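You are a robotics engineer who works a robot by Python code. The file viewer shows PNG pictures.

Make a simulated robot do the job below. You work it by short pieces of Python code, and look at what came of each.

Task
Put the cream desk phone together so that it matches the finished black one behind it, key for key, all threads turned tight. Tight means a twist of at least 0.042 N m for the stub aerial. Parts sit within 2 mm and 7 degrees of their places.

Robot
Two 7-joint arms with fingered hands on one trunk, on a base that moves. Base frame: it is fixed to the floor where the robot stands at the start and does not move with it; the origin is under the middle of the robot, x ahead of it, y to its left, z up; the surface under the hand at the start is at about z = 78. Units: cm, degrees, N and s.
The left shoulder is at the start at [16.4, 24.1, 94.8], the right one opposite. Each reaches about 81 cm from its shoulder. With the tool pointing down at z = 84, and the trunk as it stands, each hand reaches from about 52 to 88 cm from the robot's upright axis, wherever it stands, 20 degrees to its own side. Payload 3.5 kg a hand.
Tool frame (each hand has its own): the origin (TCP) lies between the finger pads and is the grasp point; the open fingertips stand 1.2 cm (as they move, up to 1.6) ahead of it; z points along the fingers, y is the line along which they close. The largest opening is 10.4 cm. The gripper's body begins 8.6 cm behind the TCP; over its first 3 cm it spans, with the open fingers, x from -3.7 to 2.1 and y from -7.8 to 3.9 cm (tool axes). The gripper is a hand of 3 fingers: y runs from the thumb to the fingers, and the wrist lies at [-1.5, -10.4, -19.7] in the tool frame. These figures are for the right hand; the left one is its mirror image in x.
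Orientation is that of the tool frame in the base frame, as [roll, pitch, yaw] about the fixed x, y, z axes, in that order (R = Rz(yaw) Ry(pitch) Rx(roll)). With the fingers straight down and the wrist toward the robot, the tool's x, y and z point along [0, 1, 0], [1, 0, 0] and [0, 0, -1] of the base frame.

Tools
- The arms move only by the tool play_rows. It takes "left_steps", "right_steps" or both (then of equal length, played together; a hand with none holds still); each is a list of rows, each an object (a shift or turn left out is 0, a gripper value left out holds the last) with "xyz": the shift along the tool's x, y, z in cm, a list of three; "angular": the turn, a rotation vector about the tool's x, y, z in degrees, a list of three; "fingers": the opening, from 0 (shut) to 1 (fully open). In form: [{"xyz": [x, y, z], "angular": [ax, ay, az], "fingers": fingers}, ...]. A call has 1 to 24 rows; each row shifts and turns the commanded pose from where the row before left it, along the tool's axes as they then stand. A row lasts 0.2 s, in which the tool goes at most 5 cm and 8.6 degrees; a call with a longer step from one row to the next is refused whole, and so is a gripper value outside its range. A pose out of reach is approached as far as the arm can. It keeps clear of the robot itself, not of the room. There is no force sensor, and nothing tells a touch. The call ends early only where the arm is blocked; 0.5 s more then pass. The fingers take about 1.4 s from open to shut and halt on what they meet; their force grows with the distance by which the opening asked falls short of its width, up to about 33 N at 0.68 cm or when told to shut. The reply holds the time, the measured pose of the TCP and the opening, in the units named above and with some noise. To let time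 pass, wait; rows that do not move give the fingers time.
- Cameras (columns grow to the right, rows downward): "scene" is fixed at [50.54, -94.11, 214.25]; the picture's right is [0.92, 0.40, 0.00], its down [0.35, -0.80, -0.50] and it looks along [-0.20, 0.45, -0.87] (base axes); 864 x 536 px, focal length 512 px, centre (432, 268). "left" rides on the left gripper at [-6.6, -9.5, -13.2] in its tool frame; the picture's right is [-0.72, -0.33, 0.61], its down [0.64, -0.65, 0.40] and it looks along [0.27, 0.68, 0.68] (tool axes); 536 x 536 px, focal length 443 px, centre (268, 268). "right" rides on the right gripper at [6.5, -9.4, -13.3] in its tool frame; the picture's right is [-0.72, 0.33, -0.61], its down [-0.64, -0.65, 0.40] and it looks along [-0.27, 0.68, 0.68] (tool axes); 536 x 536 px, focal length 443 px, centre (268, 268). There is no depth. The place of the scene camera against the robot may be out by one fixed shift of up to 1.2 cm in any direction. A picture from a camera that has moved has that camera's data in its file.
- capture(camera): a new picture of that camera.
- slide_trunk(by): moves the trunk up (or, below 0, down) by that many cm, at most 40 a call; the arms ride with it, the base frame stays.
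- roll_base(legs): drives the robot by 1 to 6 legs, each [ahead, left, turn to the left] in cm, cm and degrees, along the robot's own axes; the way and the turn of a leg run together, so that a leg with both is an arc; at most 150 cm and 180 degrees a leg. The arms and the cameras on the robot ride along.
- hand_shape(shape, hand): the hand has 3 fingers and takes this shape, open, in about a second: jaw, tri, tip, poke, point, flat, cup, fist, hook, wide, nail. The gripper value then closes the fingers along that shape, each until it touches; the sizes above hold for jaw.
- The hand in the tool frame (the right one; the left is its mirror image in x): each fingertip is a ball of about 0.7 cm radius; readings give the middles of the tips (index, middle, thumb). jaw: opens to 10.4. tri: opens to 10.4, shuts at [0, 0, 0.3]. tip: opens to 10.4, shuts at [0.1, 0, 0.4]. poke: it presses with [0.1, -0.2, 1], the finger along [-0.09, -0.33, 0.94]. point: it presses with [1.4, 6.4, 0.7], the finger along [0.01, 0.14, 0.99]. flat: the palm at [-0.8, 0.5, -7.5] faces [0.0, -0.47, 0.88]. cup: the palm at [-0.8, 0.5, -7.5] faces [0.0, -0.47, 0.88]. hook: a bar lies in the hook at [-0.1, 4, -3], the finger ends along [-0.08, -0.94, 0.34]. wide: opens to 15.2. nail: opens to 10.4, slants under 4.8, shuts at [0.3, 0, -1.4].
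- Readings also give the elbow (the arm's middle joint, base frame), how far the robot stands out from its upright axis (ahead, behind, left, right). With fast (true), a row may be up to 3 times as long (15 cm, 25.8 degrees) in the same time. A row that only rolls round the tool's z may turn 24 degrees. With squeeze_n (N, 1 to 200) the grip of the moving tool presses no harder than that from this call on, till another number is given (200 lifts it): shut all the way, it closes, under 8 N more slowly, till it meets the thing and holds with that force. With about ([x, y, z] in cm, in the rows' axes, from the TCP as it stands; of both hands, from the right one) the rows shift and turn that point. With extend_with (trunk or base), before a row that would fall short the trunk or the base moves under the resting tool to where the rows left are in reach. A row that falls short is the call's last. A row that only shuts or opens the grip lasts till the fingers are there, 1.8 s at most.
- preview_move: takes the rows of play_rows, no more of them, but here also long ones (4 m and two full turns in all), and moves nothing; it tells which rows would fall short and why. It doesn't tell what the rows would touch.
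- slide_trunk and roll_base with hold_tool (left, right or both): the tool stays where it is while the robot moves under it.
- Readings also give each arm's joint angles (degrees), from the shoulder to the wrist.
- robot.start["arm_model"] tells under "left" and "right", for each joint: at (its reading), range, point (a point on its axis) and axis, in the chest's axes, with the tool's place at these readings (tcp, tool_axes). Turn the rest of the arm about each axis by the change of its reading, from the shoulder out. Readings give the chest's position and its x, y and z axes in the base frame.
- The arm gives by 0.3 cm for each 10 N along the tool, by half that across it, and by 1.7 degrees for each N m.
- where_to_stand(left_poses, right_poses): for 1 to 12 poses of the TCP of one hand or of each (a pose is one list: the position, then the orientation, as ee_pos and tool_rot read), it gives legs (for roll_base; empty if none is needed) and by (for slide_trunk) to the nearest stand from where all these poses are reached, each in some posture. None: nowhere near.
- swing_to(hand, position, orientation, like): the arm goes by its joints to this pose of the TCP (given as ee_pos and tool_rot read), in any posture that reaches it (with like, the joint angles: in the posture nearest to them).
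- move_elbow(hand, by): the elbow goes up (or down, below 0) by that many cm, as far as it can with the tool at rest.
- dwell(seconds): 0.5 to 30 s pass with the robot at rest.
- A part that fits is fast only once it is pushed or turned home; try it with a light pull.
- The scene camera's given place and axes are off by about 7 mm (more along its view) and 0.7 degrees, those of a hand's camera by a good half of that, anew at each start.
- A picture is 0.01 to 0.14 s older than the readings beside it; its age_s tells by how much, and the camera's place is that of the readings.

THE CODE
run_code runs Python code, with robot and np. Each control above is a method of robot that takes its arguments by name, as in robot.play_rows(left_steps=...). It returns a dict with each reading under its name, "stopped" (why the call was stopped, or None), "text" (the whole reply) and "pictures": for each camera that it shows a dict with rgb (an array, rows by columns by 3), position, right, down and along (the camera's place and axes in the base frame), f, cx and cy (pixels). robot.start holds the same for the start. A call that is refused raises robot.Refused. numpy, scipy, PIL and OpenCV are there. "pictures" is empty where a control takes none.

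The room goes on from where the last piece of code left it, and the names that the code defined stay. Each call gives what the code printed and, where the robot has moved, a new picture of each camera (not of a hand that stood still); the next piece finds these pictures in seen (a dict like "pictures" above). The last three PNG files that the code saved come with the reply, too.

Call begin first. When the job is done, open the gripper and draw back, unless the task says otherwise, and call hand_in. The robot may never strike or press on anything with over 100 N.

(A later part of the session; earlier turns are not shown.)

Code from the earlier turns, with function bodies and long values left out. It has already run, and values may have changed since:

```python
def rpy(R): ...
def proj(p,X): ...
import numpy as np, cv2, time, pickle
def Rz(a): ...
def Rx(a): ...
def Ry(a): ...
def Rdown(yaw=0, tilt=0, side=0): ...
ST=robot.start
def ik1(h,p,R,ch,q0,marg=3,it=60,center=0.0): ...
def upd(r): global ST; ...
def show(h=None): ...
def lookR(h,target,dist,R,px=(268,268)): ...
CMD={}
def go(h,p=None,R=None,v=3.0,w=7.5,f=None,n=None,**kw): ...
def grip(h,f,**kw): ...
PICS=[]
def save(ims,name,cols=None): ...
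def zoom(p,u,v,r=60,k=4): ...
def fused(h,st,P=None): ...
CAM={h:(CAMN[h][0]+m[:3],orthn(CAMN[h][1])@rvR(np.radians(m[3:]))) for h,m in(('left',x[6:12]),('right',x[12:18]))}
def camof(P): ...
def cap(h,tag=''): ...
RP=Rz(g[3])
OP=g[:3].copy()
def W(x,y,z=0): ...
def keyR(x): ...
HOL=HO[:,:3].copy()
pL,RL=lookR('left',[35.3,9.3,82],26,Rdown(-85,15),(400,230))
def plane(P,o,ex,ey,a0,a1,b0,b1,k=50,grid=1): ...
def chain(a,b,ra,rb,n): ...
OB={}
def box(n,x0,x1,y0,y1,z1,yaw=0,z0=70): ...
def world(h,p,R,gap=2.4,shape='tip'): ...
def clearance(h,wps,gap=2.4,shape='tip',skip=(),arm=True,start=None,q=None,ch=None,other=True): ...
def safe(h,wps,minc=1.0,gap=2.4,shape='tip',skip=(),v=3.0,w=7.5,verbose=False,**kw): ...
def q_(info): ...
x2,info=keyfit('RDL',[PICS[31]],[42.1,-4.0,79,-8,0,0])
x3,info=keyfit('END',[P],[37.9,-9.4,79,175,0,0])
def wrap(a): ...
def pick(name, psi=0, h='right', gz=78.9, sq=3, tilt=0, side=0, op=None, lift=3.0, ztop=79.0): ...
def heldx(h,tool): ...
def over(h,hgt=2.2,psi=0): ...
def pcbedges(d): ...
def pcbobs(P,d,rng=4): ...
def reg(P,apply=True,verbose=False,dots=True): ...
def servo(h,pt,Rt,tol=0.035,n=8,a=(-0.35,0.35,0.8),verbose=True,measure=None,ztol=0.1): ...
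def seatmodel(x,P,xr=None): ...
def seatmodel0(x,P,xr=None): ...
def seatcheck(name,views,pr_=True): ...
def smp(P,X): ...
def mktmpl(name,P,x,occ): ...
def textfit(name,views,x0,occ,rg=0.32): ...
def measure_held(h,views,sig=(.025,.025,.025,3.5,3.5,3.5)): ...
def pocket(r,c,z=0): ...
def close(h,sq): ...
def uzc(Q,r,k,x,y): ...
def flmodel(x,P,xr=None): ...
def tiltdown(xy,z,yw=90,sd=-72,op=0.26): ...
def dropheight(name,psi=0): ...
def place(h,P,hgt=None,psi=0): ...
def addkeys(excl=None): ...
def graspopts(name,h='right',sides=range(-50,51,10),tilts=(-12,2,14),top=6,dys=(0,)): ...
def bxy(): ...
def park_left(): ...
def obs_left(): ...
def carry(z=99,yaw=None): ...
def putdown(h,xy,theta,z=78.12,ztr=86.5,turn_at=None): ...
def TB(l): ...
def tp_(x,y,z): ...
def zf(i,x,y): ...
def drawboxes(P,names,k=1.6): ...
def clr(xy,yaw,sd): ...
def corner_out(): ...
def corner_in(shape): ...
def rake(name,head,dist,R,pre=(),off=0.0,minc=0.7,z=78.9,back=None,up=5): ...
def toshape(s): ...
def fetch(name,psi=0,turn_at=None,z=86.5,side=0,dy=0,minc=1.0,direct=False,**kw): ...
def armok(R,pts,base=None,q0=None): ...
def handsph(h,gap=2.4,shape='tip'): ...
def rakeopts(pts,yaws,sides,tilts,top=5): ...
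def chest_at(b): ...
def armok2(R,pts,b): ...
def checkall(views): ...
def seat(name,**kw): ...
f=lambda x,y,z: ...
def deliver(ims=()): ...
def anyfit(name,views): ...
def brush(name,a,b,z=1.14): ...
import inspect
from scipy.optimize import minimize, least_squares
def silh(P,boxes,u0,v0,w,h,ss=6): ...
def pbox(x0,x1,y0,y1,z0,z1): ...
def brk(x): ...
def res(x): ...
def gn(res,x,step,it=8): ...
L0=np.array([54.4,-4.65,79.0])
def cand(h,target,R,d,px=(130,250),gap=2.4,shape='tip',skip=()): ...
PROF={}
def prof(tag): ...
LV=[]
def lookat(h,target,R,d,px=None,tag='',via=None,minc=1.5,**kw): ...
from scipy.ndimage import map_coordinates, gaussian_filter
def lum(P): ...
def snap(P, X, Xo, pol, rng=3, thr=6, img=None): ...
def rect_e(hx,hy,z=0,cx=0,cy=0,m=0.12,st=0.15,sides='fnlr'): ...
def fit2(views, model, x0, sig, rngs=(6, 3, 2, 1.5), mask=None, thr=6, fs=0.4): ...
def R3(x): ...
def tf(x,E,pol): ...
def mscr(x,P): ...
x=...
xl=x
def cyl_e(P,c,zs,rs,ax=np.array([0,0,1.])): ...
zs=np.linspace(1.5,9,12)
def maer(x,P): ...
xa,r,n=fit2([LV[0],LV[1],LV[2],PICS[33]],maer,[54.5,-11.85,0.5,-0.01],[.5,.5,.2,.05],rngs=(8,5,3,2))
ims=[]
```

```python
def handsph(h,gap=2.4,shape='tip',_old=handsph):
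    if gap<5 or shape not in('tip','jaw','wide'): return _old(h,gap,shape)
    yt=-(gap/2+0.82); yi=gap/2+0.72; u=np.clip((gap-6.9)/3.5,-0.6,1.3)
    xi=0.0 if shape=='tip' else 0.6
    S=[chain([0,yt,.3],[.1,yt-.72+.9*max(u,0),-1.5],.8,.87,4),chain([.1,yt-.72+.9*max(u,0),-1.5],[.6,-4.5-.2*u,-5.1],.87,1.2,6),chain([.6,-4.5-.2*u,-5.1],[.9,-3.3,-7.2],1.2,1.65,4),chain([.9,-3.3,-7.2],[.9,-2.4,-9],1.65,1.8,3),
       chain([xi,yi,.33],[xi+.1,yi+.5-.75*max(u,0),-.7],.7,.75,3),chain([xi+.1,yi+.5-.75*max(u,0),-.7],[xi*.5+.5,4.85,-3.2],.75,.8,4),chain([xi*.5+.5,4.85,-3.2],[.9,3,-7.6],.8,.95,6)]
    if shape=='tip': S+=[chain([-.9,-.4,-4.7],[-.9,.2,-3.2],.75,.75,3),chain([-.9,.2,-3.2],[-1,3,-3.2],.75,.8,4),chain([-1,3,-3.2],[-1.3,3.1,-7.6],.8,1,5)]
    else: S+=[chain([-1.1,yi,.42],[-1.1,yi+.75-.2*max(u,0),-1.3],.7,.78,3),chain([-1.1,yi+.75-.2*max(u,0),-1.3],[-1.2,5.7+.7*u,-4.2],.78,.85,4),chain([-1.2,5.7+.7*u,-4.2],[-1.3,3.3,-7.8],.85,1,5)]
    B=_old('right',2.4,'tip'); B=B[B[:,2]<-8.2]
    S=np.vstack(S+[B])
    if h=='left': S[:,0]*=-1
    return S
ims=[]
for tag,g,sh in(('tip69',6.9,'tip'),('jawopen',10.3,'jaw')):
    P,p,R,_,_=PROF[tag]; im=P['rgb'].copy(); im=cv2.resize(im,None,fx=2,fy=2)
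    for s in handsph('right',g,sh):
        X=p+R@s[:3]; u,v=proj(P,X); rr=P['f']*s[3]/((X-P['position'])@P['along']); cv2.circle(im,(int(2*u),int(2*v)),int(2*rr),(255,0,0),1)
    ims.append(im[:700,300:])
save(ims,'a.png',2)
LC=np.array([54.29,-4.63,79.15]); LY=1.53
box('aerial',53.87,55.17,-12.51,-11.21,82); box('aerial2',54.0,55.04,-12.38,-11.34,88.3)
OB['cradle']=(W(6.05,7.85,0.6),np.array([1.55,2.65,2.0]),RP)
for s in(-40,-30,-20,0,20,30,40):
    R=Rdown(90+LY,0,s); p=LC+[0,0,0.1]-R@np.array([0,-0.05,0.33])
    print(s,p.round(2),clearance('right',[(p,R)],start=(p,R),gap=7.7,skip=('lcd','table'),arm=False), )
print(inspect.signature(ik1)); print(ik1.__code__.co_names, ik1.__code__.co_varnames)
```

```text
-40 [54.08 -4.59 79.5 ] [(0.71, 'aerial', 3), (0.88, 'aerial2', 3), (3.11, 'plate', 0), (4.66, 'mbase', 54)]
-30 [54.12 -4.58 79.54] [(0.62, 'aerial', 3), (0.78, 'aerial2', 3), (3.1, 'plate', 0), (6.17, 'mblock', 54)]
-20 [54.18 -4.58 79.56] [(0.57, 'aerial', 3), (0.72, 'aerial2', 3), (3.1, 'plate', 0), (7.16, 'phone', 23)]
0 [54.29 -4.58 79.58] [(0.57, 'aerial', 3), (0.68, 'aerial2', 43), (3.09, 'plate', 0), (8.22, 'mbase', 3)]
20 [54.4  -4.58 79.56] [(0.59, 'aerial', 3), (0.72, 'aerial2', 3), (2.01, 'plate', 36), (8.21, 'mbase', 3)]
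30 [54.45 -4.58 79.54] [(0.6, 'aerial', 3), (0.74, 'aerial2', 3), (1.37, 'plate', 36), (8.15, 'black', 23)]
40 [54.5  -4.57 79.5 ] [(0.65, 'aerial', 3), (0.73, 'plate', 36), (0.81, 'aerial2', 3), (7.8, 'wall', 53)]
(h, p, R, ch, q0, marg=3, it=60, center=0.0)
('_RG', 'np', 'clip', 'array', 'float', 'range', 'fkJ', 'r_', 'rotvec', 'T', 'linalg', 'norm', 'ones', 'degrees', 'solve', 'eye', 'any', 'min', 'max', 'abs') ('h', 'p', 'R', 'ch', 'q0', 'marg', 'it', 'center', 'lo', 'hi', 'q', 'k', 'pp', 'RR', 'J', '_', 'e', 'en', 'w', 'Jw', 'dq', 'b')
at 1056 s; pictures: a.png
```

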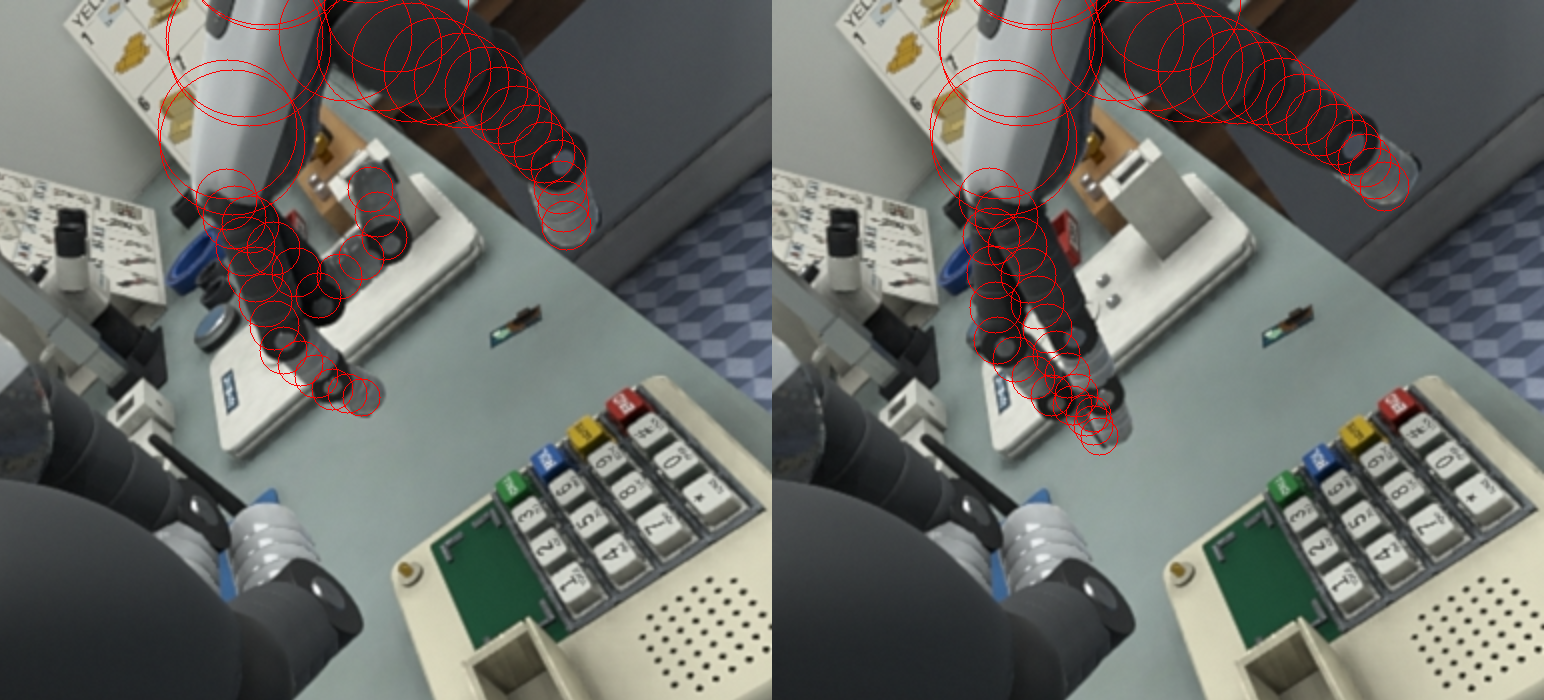

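```python
RLc=Rdown(90+LY,0,-30); GP=np.array([0,-0.05,0.33])
pg=LC+[0,0,0.07]-RLc@GP
safe('right',[([45,-1,93],Rdown(-60,5,0)),([44,-1,95],Rdown(0,0,0)),([45,0,94],Rdown(50,0,-10)),([47,0,91],RLc)],verbose=True)
grip('right',0.74); upd(robot.dwell(seconds=0.5)); print(ST['right_finger_gap'],ST['right_fingertips'])
safe('right',[([51.5,-3,84],RLc),(pg+[-0.6,0.8,2.2],RLc)],gap=7.7,verbose=True)
upd(robot.dwell(seconds=0.5)); P=cap('right'); show()
```

```text
clear [(3.72, 'phone', 0), (5.62, 'table', 0), (7.13, 'lcd', 10), (7.83, 'keys', 2)]
7.7 [[0.01, 4.52, 0.39], [-0.86, -0.41, -4.68], [0.02, -4.73, 0.25]]
clear [(1.46, 'lcd', 0), (1.7, 'aerial', 2), (1.76, 'aerial2', 3), (2.65, 'table', 0)]
left [42.04, 30.02, 100.18] [165.0, 0.0, 5.1] gap 0.01 q [122.2, 35.9, -57.5, 62.1, 121.0, -93.2, -45.1] elb [20.36, 52.08, 100.76]
right [53.5, -3.64, 81.77] [-179.9, 30.0, -178.5] gap 7.7 q [111.7, 36.7, -77.7, 72.3, 104.1, -57.7, -70.3] elb [21.02, -27.85, 95.01]
at 1066 s; pictures: scene, right
```

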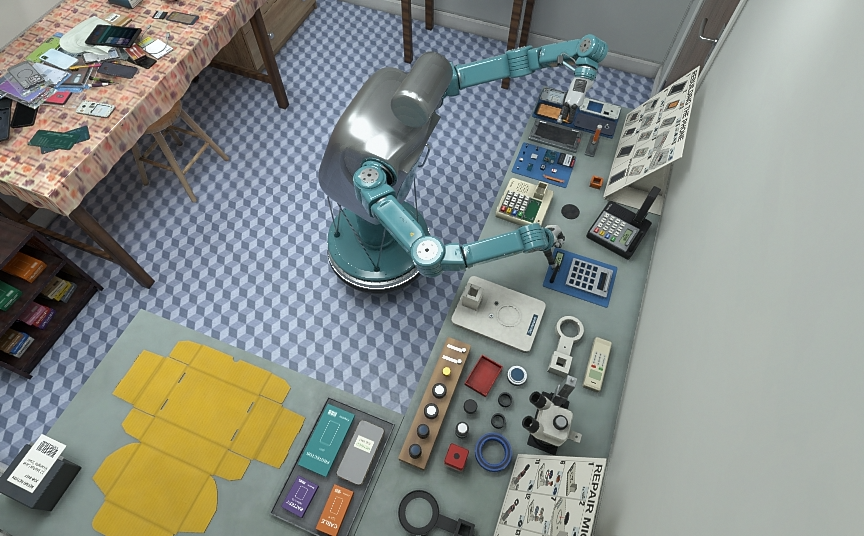

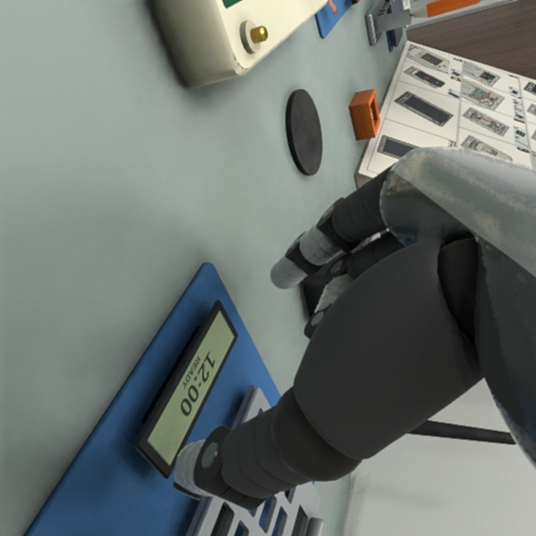

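```python
SH=(0.888,3.138)
def occmask(gapR=None,shape='tip'):
    def m(P,X):
        g=np.ones(len(X),bool); c=np.array(P['position'])
        for h in('right','left'):
            st=P['st']
            if h==P['cam']: p,R=P['tool']
            else: p,R=fused(h,st)
            S=handsph(h,st[h+'_finger_gap'] if h=='right' else 0.5,shape if h=='right' else 'jaw'); C=S[:,:3]@R.T+p; r=S[:,3]
            k=np.linalg.norm(C-c,axis=1)>r+2.5; C=C[k];r=r[k]
            d=X-c; L=np.linalg.norm(d,axis=1); d/=L[:,None]; t=d@(C-c).T; dist=np.sqrt(np.maximum(((C-c)**2).sum(1)[None]-t**2,0))
            g&=~((dist<r[None]+0.2)&(t<L[:,None]+0.3)&(t>0)).any(1)
        return g
    return m
def lcdfit(V,x0,sig=(.5,.5,.3,3,.01,.01),rngs=(10,6,4,2,2)):
    return fit2(V,lambda x,P:[tf(x,rect_e(*SH,st=(15,6)),-1)],x0,sig,rngs=rngs,mask=occmask())
def lcdov(P,x,r=110,k=3):
    R=R3(x); E=[np.array([[a*hx,b*hy,0] for a,b in((1,1),(1,-1),(-1,-1),(-1,1),(1,1))])@R.T+x[:3] for hx,hy in(SH,(1.16,3.45))]
    u,v=proj(P,x[:3]); im=zoom(P,u,v,r,k).copy(); u0,v0=int(u)-r,int(v)-r
    im=cv2.resize(cv2.getRectSubPix(np.ascontiguousarray(P['rgb']),(2*r,2*r),(u0+r-.5,v0+r-.5)),None,fx=k,fy=k,interpolation=cv2.INTER_CUBIC)
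    for e in E: cv2.polylines(im,[np.round(((proj(P,e)-[u0,v0])*k-.5)*16).astype(np.int32)],False,(255,0,0),1,cv2.LINE_AA,4)
    return im
x,r,n=lcdfit([P],[54.29,-4.63,79.3,LY,0,0]); print(x.round(3),r,n, P['tool'][0]-CMD['right'][0])
def lcdgoal(P,x):
    tp,tR=P['tool']; want=x[:3]+[0,0,-0.08]-RLc@GP
    return CMD['right'][0]+(want-tp)
g1=lcdgoal(P,x); print(g1,pg)
go('right',g1+[0,0.15,1.3],RLc,v=1.0); upd(robot.dwell(seconds=0.5)); P=cap('right')
x,r,n=lcdfit([P],x); print(x.round(3),r,n, P['tool'][0]-CMD['right'][0]); g2=lcdgoal(P,x); print(g2)
save([lcdov(P,x)],'a.png')
```

```text
[54.452 -4.696 79.252  1.559 -0.    -0.   ] 0.051119124863346785 77 [0.003 0.241 0.109]
[54.283 -4.892 79.349] [54.124 -4.584 79.506]
[54.421 -4.664 79.343  1.589 -0.    -0.   ] 0.043757063357459935 82 [-0.037  0.216  0.222]
[54.292 -4.834 79.327]
at 1068 s; pictures: scene, right, a.png
```

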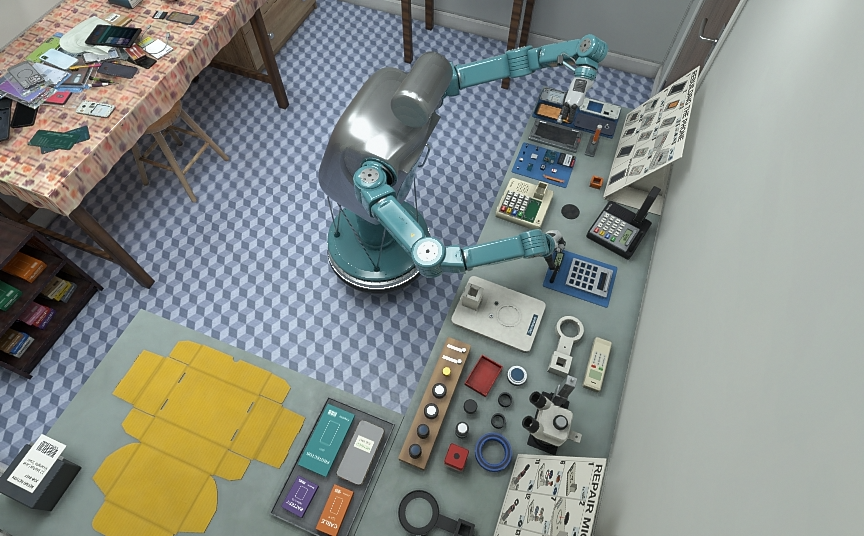

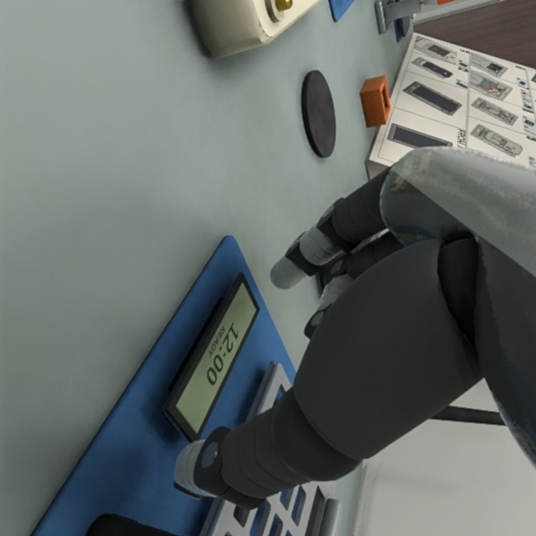

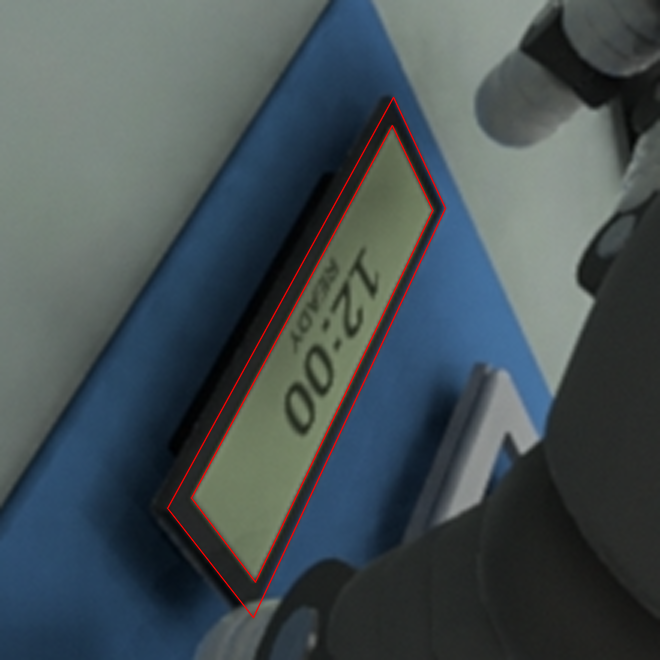

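```python
go('right',g2,RLc,v=0.5); upd(robot.dwell(seconds=0.5)); P=cap('right')
x,r,n=lcdfit([P],x); tp,tR=P['tool']; print(x.round(3),r,n,'lcd top - grip pt',(x[:3]-(tp+tR@GP)).round(3))
d=x[:3]-(tp+tR@GP)
if abs(d[0])<0.2 and abs(d[1])<0.2 and -0.1<d[2]<0.25:
    close('right',4); P=cap('right'); x,r,n=lcdfit([P],x,sig=(.5,.5,.3,3,3,3)); tp,tR=P['tool']; print(x.round(3),r,n,(x[:3]-(tp+tR@GP)).round(3),ST['right_fingertips'])
save([lcdov(P,x)],'a.png')
```

```text
[54.324 -4.617 79.299  1.61   0.     0.   ] 0.05635118342609373 67 lcd top - grip pt [-0.044 -0.005  0.064]
  close [(1.3, 6.44, 8.09), (1.8, 6.44, 8.09)]
[54.328 -4.622 79.303  1.423  0.082  0.596] 0.04189013492732519 63 [-0.043 -0.01   0.057] [[0.01, 3.98, 0.4], [-0.92, -0.3, -5.38], [0.0, -4.11, 0.35]]
at 1071 s; pictures: scene, right, a.png
```

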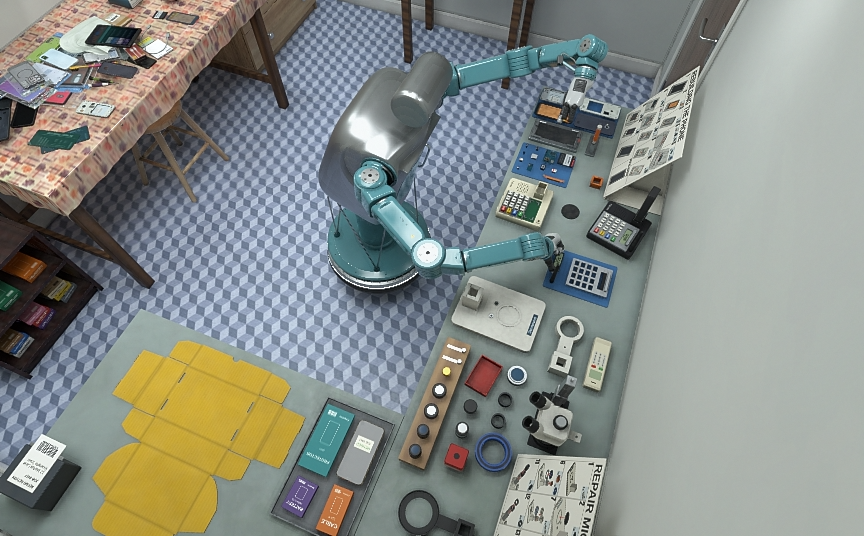

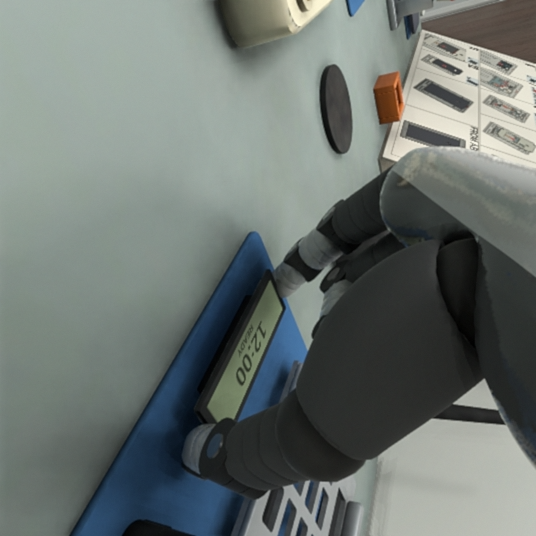

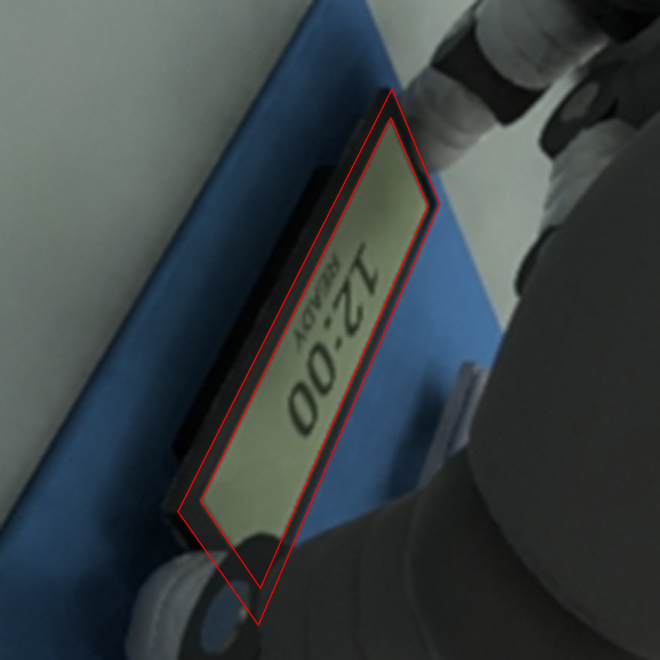

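```python
def inhand(P,x):
    tp,tR=P['tool']; return tR.T@(x[:3]-tp), tR.T@R3(x)
def predx(P,ih):
    tp,tR=P['tool']; R=tR@ih[1]; e=rpy(R); return np.r_[tp+tR@ih[0],e[2],e[1],e[0]]
IH=inhand(P,x); print(IH[0], predx(P,IH))
c=CMD['right'][0].copy()
go('right',c+[0,0.1,1.2],RLc,v=0.6); go('right',c+[-1.5,2.0,5],RLc,v=1.5); upd(robot.dwell(seconds=0.5))
P=cap('right'); x,r,n=lcdfit([P],predx(P,IH),sig=(.5,.5,.3,3,5,3)); IH=inhand(P,x); print(x.round(3),r,n,IH[0].round(3),ST['right_fingertips'])
save([lcdov(P,x)],'a.png')
# observer candidates
T=W(5.58,-0.065,0.5); pr=T+[0,-0.4,0.6]-RLc@GP
for a in [(-85,15,0),(-60,20,0),(-30,20,0),(0,20,0),(-30,35,0),(-45,10,-20),(-110,15,0),(-130,15,0)]:
    p,R=lookR('left',T,23,Rdown(*a),(400,230)); cc=p+R@CAM['left'][0]
    A=world('left',p,R) if False else None
    S1=handsph('left',1,'tip'); C1=S1[:,:3]@R.T+p; S2=handsph('right',6.9,'tip'); C2=S2[:,:3]@RLc.T+pr
    dm=(np.linalg.norm(C1[:,None]-C2[None],axis=2)-S1[:,3][:,None]-S2[:,3][None]).min()
    print(a,p.round(1),cc.round(1),round(dm,1),clearance('left',[(p,R)],start=(p,R),arm=False,other=False)[:2])
```

```text
[ 0.009 -0.059  0.259] [54.328 -4.622 79.303  1.423  0.082  0.596]
[52.767 -2.637 84.408  1.684  0.398  0.771] 0.0483553138650139 64 [ 0.071 -0.099  0.247] [[0.01, 3.98, 0.4], [-0.86, -0.41, -5.56], [0.06, -4.12, 0.33]]
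(-85, 15, 0) [46.9 15.6 85.2] [39.6 27.6 96.1] 5.5 [(2.78, 'phone', 0), (2.97, 'cradle', 0)]
(-60, 20, 0) [43.5 17.8 84.7] [31.3 26.3 94.5] 3.7 [(-0.67, 'cradle', 0), (1.91, 'phone', 0)]
(-30, 20, 0) [39.  17.9 84.7] [24.1 19.2 94.5] 2.2 [(0.61, 'cradle', 10), (1.91, 'phone', 0)]
(0, 20, 0) [34.9 15.7 84.7] [21.4  9.4 94.5] 1.2 [(1.62, 'keys', 0), (1.91, 'phone', 0)]
(-30, 35, 0) [38.4 18.2 83. ] [21.8 20.6 88.9] 2.3 [(-0.57, 'cradle', 10), (-0.19, 'phone', 0)]
(-45, 10, -20) [42.9 18.3 83.2] [33.7 25.9 96.5] 3.6 [(-1.05, 'cradle', 0), (0.78, 'phone', 0)]
(-110, 15, 0) [49.  12.5 85.2] [47.5 26.5 96.1] 6.7 [(4.33, 'phone', 10), (5.69, 'table', 0)]
(-130, 15, 0) [49.7  9.6 85.2] [53.  23.3 96.1] 6.9 [(4.37, 'phone', 10), (4.87, 'posterL3', 34)]
at 1074 s; pictures: scene, right, a.png
```

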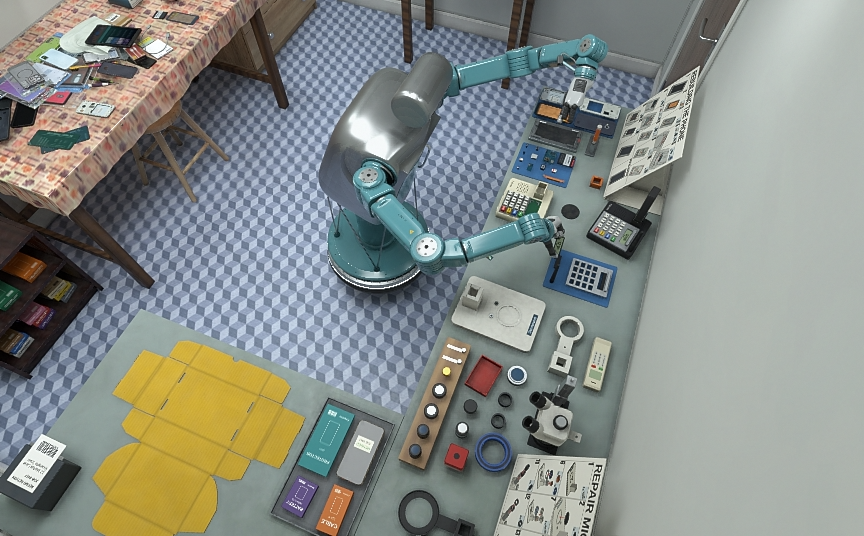

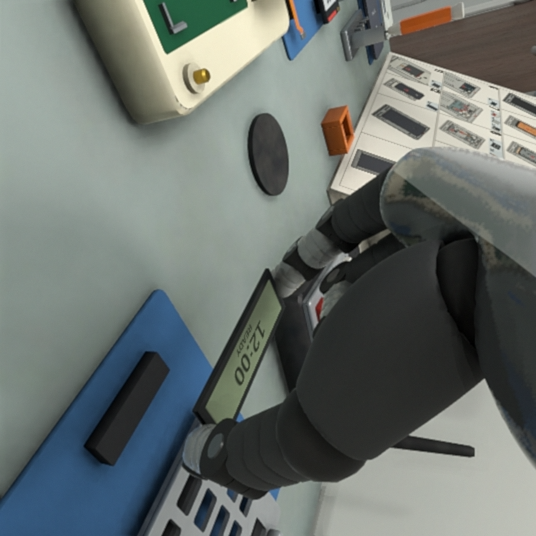

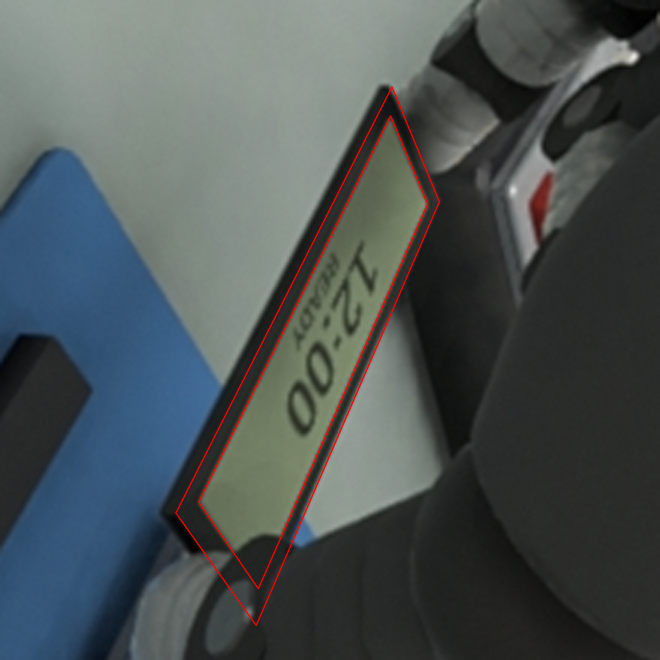

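```python
OB.pop('lcd',None); box('lcdblk',53.5,55.1,-7.2,-2.1,79.05)
RT=RP.copy()
def toolfor(c,Rw,ih): 
    R=Rw@ih[1].T; return c-R@ih[0],R
TL=W(5.58,-0.065,0)
p1,R1=toolfor(TL+[0,-0.4,4.0],RT,IH)
safe('right',[([50,2,87],RLc),(p1+[1,0,1.5],R1),(p1,R1)],gap=6.9,verbose=True,v=2.0)
p,R=lookR('left',TL+[0,1.5,0.8],27,Rdown(-22,20,0),(400,230)); print(p)
safe('left',[([38,27,95],Rdown(-40,20,0)),(p,R)],verbose=True)
upd(robot.dwell(seconds=0.5))
def lcd2():
    A=cap('right');B=cap('left'); ra=reg(A);rb=reg(B)
    return A,B,ra,rb
A,B,ra,rb=lcd2(); print(ra,rb)
x,r,n=lcdfit([A],predx(A,IH),sig=(.5,.5,.3,3,5,3)); print(x.round(3),r,n)
x2,r,n=lcdfit([B],x,sig=(.5,.5,.3,3,5,3)); print(x2.round(3),r,n)
x3,r,n=lcdfit([A,B],x,sig=(.5,.5,.3,3,5,3)); print(x3.round(3),r,n, TL)
save([lcdov(A,x3),lcdov(B,x3)],'a.png',2)
```

```text
clear [(1.21, 'cradle', 17), (2.69, 'keys', 0), (3.19, 'phone', 17), (4.23, 'aerial2', 3)]
[34.637 20.284 87.115]
clear [(3.52, 'otherarm', 13), (4.39, 'phone', 0), (4.53, 'cradle', 10), (6.95, 'keys', 10)]
Traceback (most recent call last):
  File "code129", line 14, in <module>
    A,B,ra,rb=lcd2(); print(ra,rb)
              ~~~~^^
  File "code129", line 12, in lcd2
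    A=cap('right');B=cap('left'); ra=reg(A);rb=reg(B)
                                     ~~~^^^
TypeError: 'numpy.ndarray' object is not callable
at 1079 s; pictures: scene, right, left
```

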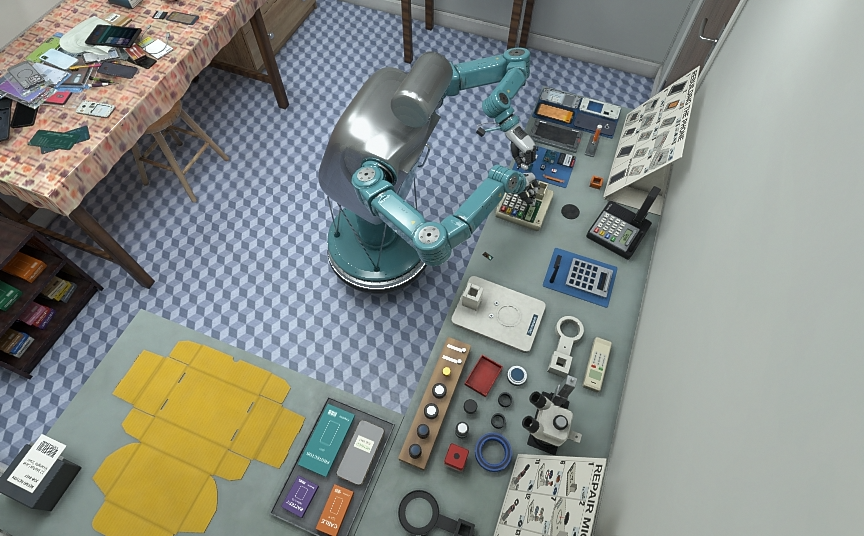

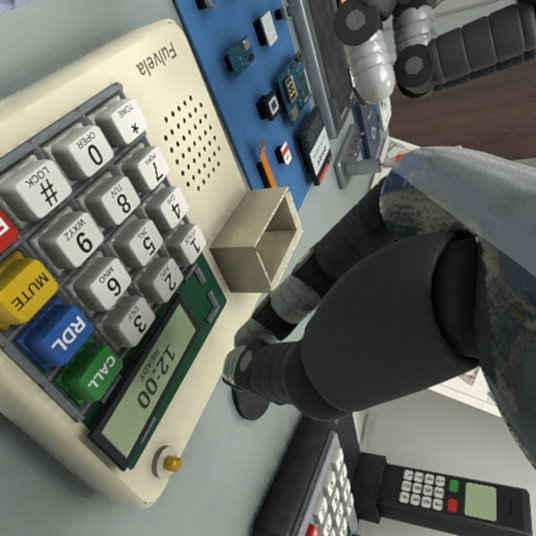

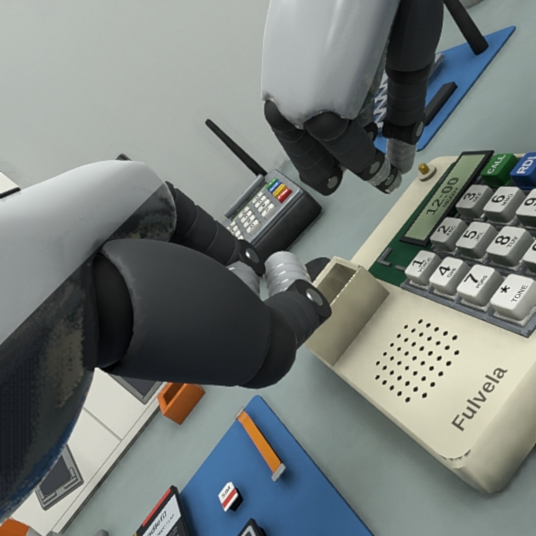

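```python
import types,builtins
def allnames(c): 
    s=set(c.co_names)
    for k in c.co_consts:
        if isinstance(k,types.CodeType): s|=allnames(k)
    return s
G=globals()
print(type(reg))
def deps(f,seen_=None,ind=0):
    seen_=seen_ if seen_ is not None else set()
    for n in sorted(allnames(f.__code__)):
        if n in G and n not in seen_:
            seen_.add(n); o=G[n]
            if isinstance(o,types.ModuleType): continue
            print(' '*ind,n,type(o).__name__,getattr(o,'shape',''), o.__code__.co_filename if isinstance(o,types.FunctionType) else '')
            if isinstance(o,types.FunctionType) and o.__globals__ is G: deps(o,seen_,ind+2)
if callable(reg): deps(reg)
show(); print(ST['right_fingertips'])
A=PICS[-1]; print(A['cam'],len(PICS))
```

```text
<class 'function'>
 DOTL ndarray (16, 3) 
 HOL ndarray (45, 3) 
 OP ndarray (3,) 
 PCB ndarray (3,) 
 RP ndarray (3, 3) 
 T ndarray (3,) 
 blob function  code26
 camof function  code12
 find_dots function  <string>
 pcbedges function  code40
 pcbobs function  code40
   edge_search function  <string>
     c_ int  
     proj function  code2
 pr ndarray (3,) 
 r_ tuple  
 rvR function  <string>
 setcam function  code12
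   CAM dict  
 x ndarray (6,) 
left [34.55, 20.4, 87.1] [160.0, -0.3, 67.7] gap 0.01 q [114.4, 44.4, -74.5, 136.1, 48.7, -80.0, 69.9] elb [18.27, 55.39, 96.41]
right [40.8, 9.41, 85.59] [-179.1, 30.6, 179.6] gap 0.02 q [123.2, 34.1, -86.5, 106.4, 83.6, -53.0, -21.7] elb [21.76, -26.07, 100.04]
[[0.21, 0.38, 0.44], [-0.92, -0.27, -4.69], [0.04, -0.77, 0.23]]
left 407
at 1079 s; pictures: none, as the robot has not moved
```

```python
import dis
def showcalls(c,name):
    ins=list(dis.get_instructions(c))
    for i,s in enumerate(ins):
        if s.opname=='LOAD_GLOBAL' and s.argval==name:
            print(c.co_name,' '.join(str(t.argval) if t.opname.startswith(('LOAD','STORE')) else t.opname+':'+t.argrepr for t in ins[max(0,i-6):i+26]))
    for k in c.co_consts:
        if isinstance(k,types.CodeType): showcalls(k,name)
showcalls(reg.__code__,'pr')
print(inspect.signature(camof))
# which of my functions read globals that I may have overwritten?
def gl(c):
    s={i.argval for i in dis.get_instructions(c) if i.opname=='LOAD_GLOBAL'}
    for k in c.co_consts:
        if isinstance(k,types.CodeType): s|=gl(k)
    return s
mine=set('res gn D B A M g a im poly x0 L0 LV prof lum snap tf R3 zs xa AV LC LY GP SH T RT TL p1 R1 g1 g2 pg pr c d dm S1 S2 C1 C2 cc IH e o v s cand silh pbox brk gm xb xl x r n P p R G u X inhand predx toolfor lookat fit2 rect_e cyl_e occmask deps'.split())
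for k,f in list(G.items()):
    if isinstance(f,types.FunctionType) and f.__globals__ is G:
        u_=gl(f.__code__)&mine
        fn=f.__code__.co_filename
        if u_ and not(fn.startswith('code') and int(fn[4:])>=113): print(k,fn,u_)
```

```text
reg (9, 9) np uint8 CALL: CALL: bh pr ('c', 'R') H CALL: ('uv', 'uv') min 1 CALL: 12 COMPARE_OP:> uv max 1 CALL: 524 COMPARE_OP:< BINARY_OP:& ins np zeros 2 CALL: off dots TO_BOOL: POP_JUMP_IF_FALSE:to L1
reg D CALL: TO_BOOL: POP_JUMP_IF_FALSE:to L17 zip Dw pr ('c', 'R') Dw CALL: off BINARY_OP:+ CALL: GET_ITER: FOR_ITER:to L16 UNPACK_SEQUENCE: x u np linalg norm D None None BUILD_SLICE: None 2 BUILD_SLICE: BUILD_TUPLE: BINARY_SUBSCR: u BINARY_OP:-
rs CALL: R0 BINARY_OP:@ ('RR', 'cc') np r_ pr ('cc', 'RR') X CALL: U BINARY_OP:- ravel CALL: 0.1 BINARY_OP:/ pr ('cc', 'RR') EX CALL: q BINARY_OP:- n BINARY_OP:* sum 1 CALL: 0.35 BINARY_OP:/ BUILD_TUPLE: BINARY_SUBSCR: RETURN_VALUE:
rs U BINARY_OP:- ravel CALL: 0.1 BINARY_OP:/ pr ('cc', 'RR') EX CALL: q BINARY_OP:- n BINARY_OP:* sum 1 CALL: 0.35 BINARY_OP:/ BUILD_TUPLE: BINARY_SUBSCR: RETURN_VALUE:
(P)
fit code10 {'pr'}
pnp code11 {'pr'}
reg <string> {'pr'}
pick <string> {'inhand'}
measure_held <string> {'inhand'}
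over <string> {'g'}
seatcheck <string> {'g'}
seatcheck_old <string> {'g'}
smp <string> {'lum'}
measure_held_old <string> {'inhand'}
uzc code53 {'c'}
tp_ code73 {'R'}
at 1079 s; pictures: none, as the robot has not moved
```

```python
def pr(c,R,X):
    Y=(np.asarray(X)-c)@R; return 268+F0*Y[...,:2]/Y[...,2:3]
A,B=PICS[-2],PICS[-1]; F0=A['f']; print(F0,B['f'],A['cx'],A['cy'])
print(np.abs(pr(*camof(A),HOL)-proj(A,HOL)).max())
print(reg(A,verbose=True,dots=False),reg(B,verbose=True,dots=False))
ims=[plane(P,W(0,0,0.55),-RP[:,1],-RP[:,0],-6,8,-10,5,k=50,grid=1) for P in (A,B)]
save(ims,'a.png',2)
try: print(checkall([A,B]))
except Exception as ex: print('ERR',ex)
```

```text
443.0 443.0 268.0 268.0
2.2737367544323206e-13
reg right (45, 0, 55, [0.01, 0.03, -0.07], 0.27)
reg left (45, 0, 41, [0.03, -0.03, 0.06], 0.22)
(45, 0, 55, [0.01, 0.03, -0.07], 0.27) (45, 0, 41, [0.03, -0.03, 0.06], 0.22)
ERR 'float' object is not subscriptable
at 1079 s; pictures: a.png
```

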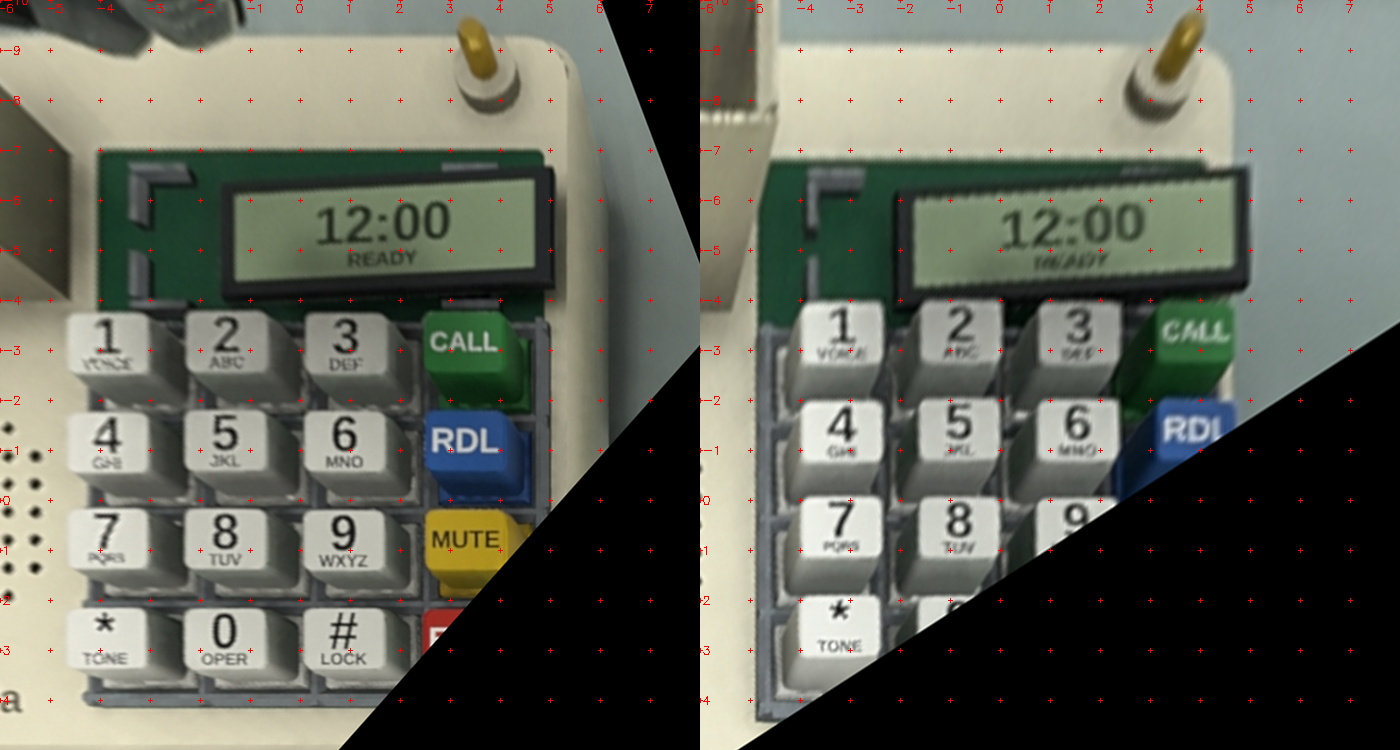

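```python
def ph(X): return (np.asarray(X)-OP)@RP
def lcdrep(V,x0):
    x,r,n=lcdfit(V,x0,sig=(.5,.5,.3,3,5,5),rngs=(8,6,4,2,2)); R=R3(x)
    cs={k:(ph(x[:3]+R@np.array([a*1.16,b*3.45,0]))-[5.58,-0.065,0]).round(2) for k,(a,b) in dict(fl=(1,1),nl=(-1,1),fr=(1,-1),nr=(-1,-1)).items()}
    print('LCD off',(ph(x[:3])-[5.58,-0.065,0]).round(3),'yaw %.2f pitch %.2f roll %.2f'%(x[3]+0.363,x[4],x[5]),'rms %.2f n %d'%(r,n)); print('   ',{k:v.tolist() for k,v in cs.items()})
    return x
xL=lcdrep([A,B],np.r_[W(5.45,-1.65,0.5),2,0,-3])
lcdrep([A],xL);lcdrep([B],xL)
save([lcdov(A,xL),lcdov(B,xL)],'a.png',2)
for f in (checkall,seatcheck): print(f.__name__,{n:type(G.get(n)).__name__ for n in gl(f.__code__)})
```

```text
LCD off [-0.045 -1.498  0.401] yaw 0.03 pitch 0.07 roll -2.73 rms 0.12 n 168
    {'fl': [1.11, 1.95, 0.24], 'nl': [-1.21, 1.95, 0.24], 'fr': [1.12, -4.94, 0.56], 'nr': [-1.2, -4.94, 0.57]}
LCD off [ 0.004 -1.471  0.352] yaw 0.21 pitch 0.01 roll -2.57 rms 0.04 n 84
    {'fl': [1.15, 1.98, 0.2], 'nl': [-1.17, 1.97, 0.2], 'fr': [1.18, -4.91, 0.51], 'nr': [-1.14, -4.92, 0.51]}
LCD off [-0.072 -1.492  0.421] yaw 0.54 pitch -0.11 roll -2.29 rms 0.07 n 84
    {'fl': [1.06, 1.97, 0.29], 'nl': [-1.26, 1.94, 0.28], 'fr': [1.12, -4.93, 0.56], 'nr': [-1.2, -4.95, 0.56]}
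checkall {'pocket': 'function', 'print': 'NoneType', 'abs': 'NoneType', 'DONE': 'set', 'SLOT': 'dict', 'seatcheck': 'function', 'RP': 'ndarray'}
seatcheck {'pocket': 'function', 'print': 'NoneType', 'g': 'float', 'tipocc': 'function', 'q_': 'function', 'seatmodel0': 'function', 'np': 'module', 'ST': 'dict', 'SLOT': 'dict', 'COL': 'dict', 'seatmodel': 'function', 'efit': 'function', 'RP': 'ndarray'}
at 1079 s; pictures: a.png
```

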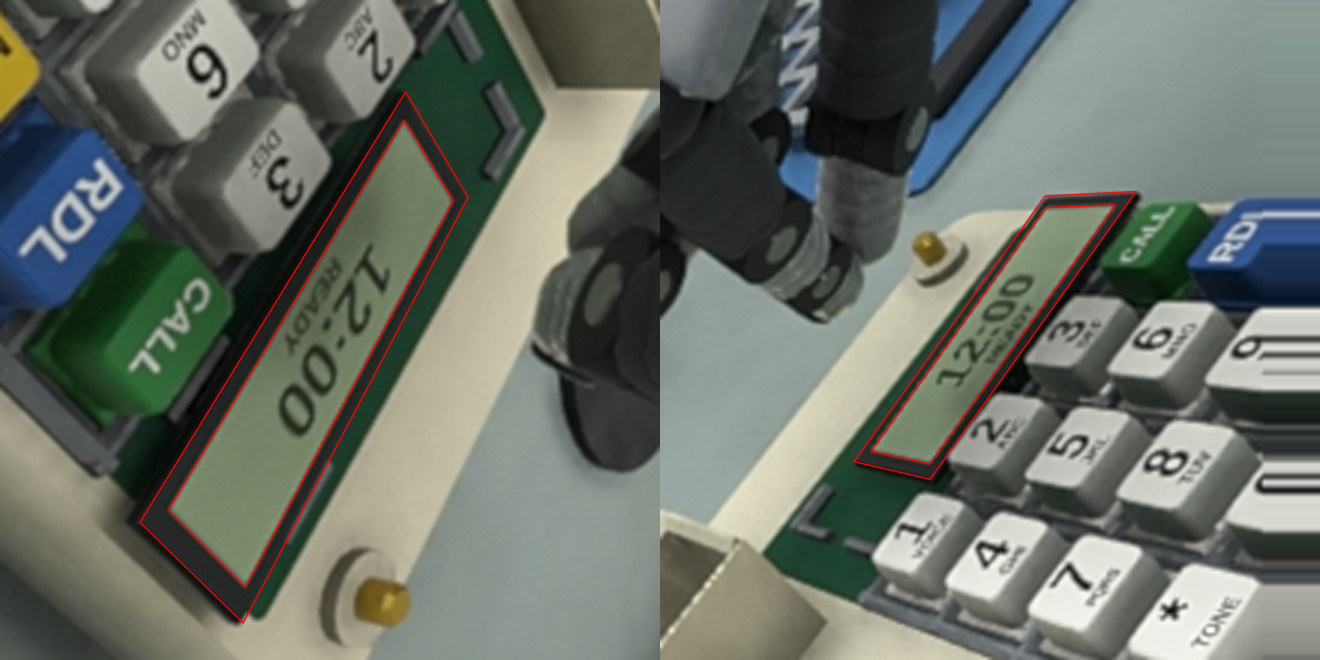

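```python
grip('right',0.5,squeeze_n=4); upd(robot.dwell(seconds=0.6)); TH=np.array(ST['right_fingertips'][2]); print(ST['right_fingertips'])
Rp=Rdown(89.64,15,-15)
def Lp(x,y,z): return W(5.58+x,-0.065+y,z)
def thpose(pt): return pt-Rp@TH
print(clearance('right',[(thpose(Lp(-0.15,-4.1,1.0)),Rp)],start=(thpose(Lp(-0.15,-6.1,1.0)),Rp),gap=5.2))
safe('right',[(CMD['right'][0]+[0,0,1.5],Rp),(thpose(Lp(-0.15,-6.3,3.5)),Rp),(thpose(Lp(-0.15,-6.3,1.8)),Rp)],gap=5.2,minc=0.7,verbose=True,v=1.5)
def thtrue():
    upd(robot.dwell(seconds=0.5)); A=cap('right');B=cap('left'); ra=reg(A,dots=False);rb=reg(B,dots=False)
    tp,tR=A['tool']; t=np.array(ST['right_fingertips'][2]); q=ph(tp+tR@t)-[5.58,-0.065,0]; cq=ph(CMD['right'][0]+CMD['right'][1]@TH)-[5.58,-0.065,0]
    print('reg',ra,rb,'\n thumb',q.round(3),'cmd',cq.round(3),t); return A,B,q,q-cq
A,B,q,bias=thtrue(); xL=lcdrep([A,B],xL)
```

```text
[[0.02, 3.28, 0.45], [-0.88, -0.39, -4.61], [0.0, -3.4, 0.29]]
[(0.17, 'phone', 0), (0.59, 'keys', 1), (2.1, 'cradle', 18), (3.27, 'table', 0)]
clear [(1.25, 'phone', 0), (1.63, 'keys', 0), (2.24, 'cradle', 17), (4.07, 'table', 0)]
reg (38, 0, 50, [-0.06, 0.1, 0.01], 0.52) (45, 0, 42, [-0.02, -0.03, 0.02], 0.27) 
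 thumb [-0.142 -5.917  1.969] cmd [-0.15 -6.3   1.8 ] [ 0.   -3.4   0.29]
LCD off [-0.042 -1.505  0.396] yaw 0.30 pitch -0.03 roll -2.51 rms 0.09 n 155
    {'fl': [1.1, 1.95, 0.25], 'nl': [-1.22, 1.94, 0.24], 'fr': [1.14, -4.95, 0.55], 'nr': [-1.18, -4.96, 0.55]}
at 1084 s; pictures: scene, right
```

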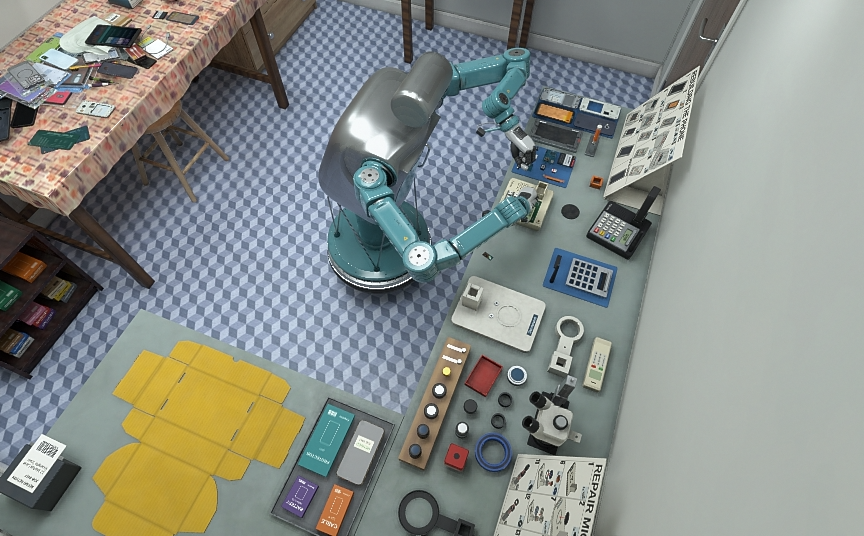

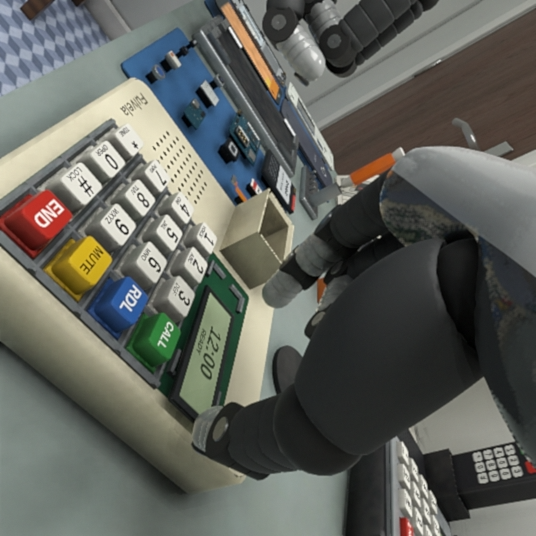

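```python
def thgo(x,y,z,v=0.3):
    go('right',thpose(Lp(*(np.array([x,y,z])-bias))),Rp,v=v)
thgo(-0.15,-6.1,1.0,0.5); A,B,q,bias=thtrue()
thgo(-0.15,-5.25,1.0,0.2); A,B,q,bias=thtrue(); xL=lcdrep([A,B],xL+[0,0.3,0,0,0,0])
save([lcdov(A,xL),lcdov(B,xL)],'a.png',2)
```

```text
reg (24, 0, 47, [0.01, 0.05, -0.01], 0.45) (45, 0, 41, [-0.03, -0.03, 0.03], 0.22) 
 thumb [-0.261 -6.134  1.023] cmd [-0.158 -6.483  0.831] [ 0.   -3.4   0.29]
reg (33, 0, 47, [-0.02, 0.09, -0.02], 0.74) (45, 0, 41, [-0.02, -0.02, 0.03], 0.29) 
 thumb [-0.068 -5.273  1.002] cmd [-0.047 -5.599  0.808] [ 0.   -3.4   0.29]
LCD off [-0.032 -1.318  0.395] yaw 0.51 pitch 0.03 roll -2.42 rms 0.11 n 150
    {'fl': [1.1, 2.14, 0.25], 'nl': [-1.22, 2.12, 0.25], 'fr': [1.16, -4.75, 0.54], 'nr': [-1.16, -4.78, 0.54]}
at 1087 s; pictures: scene, right, a.png
```

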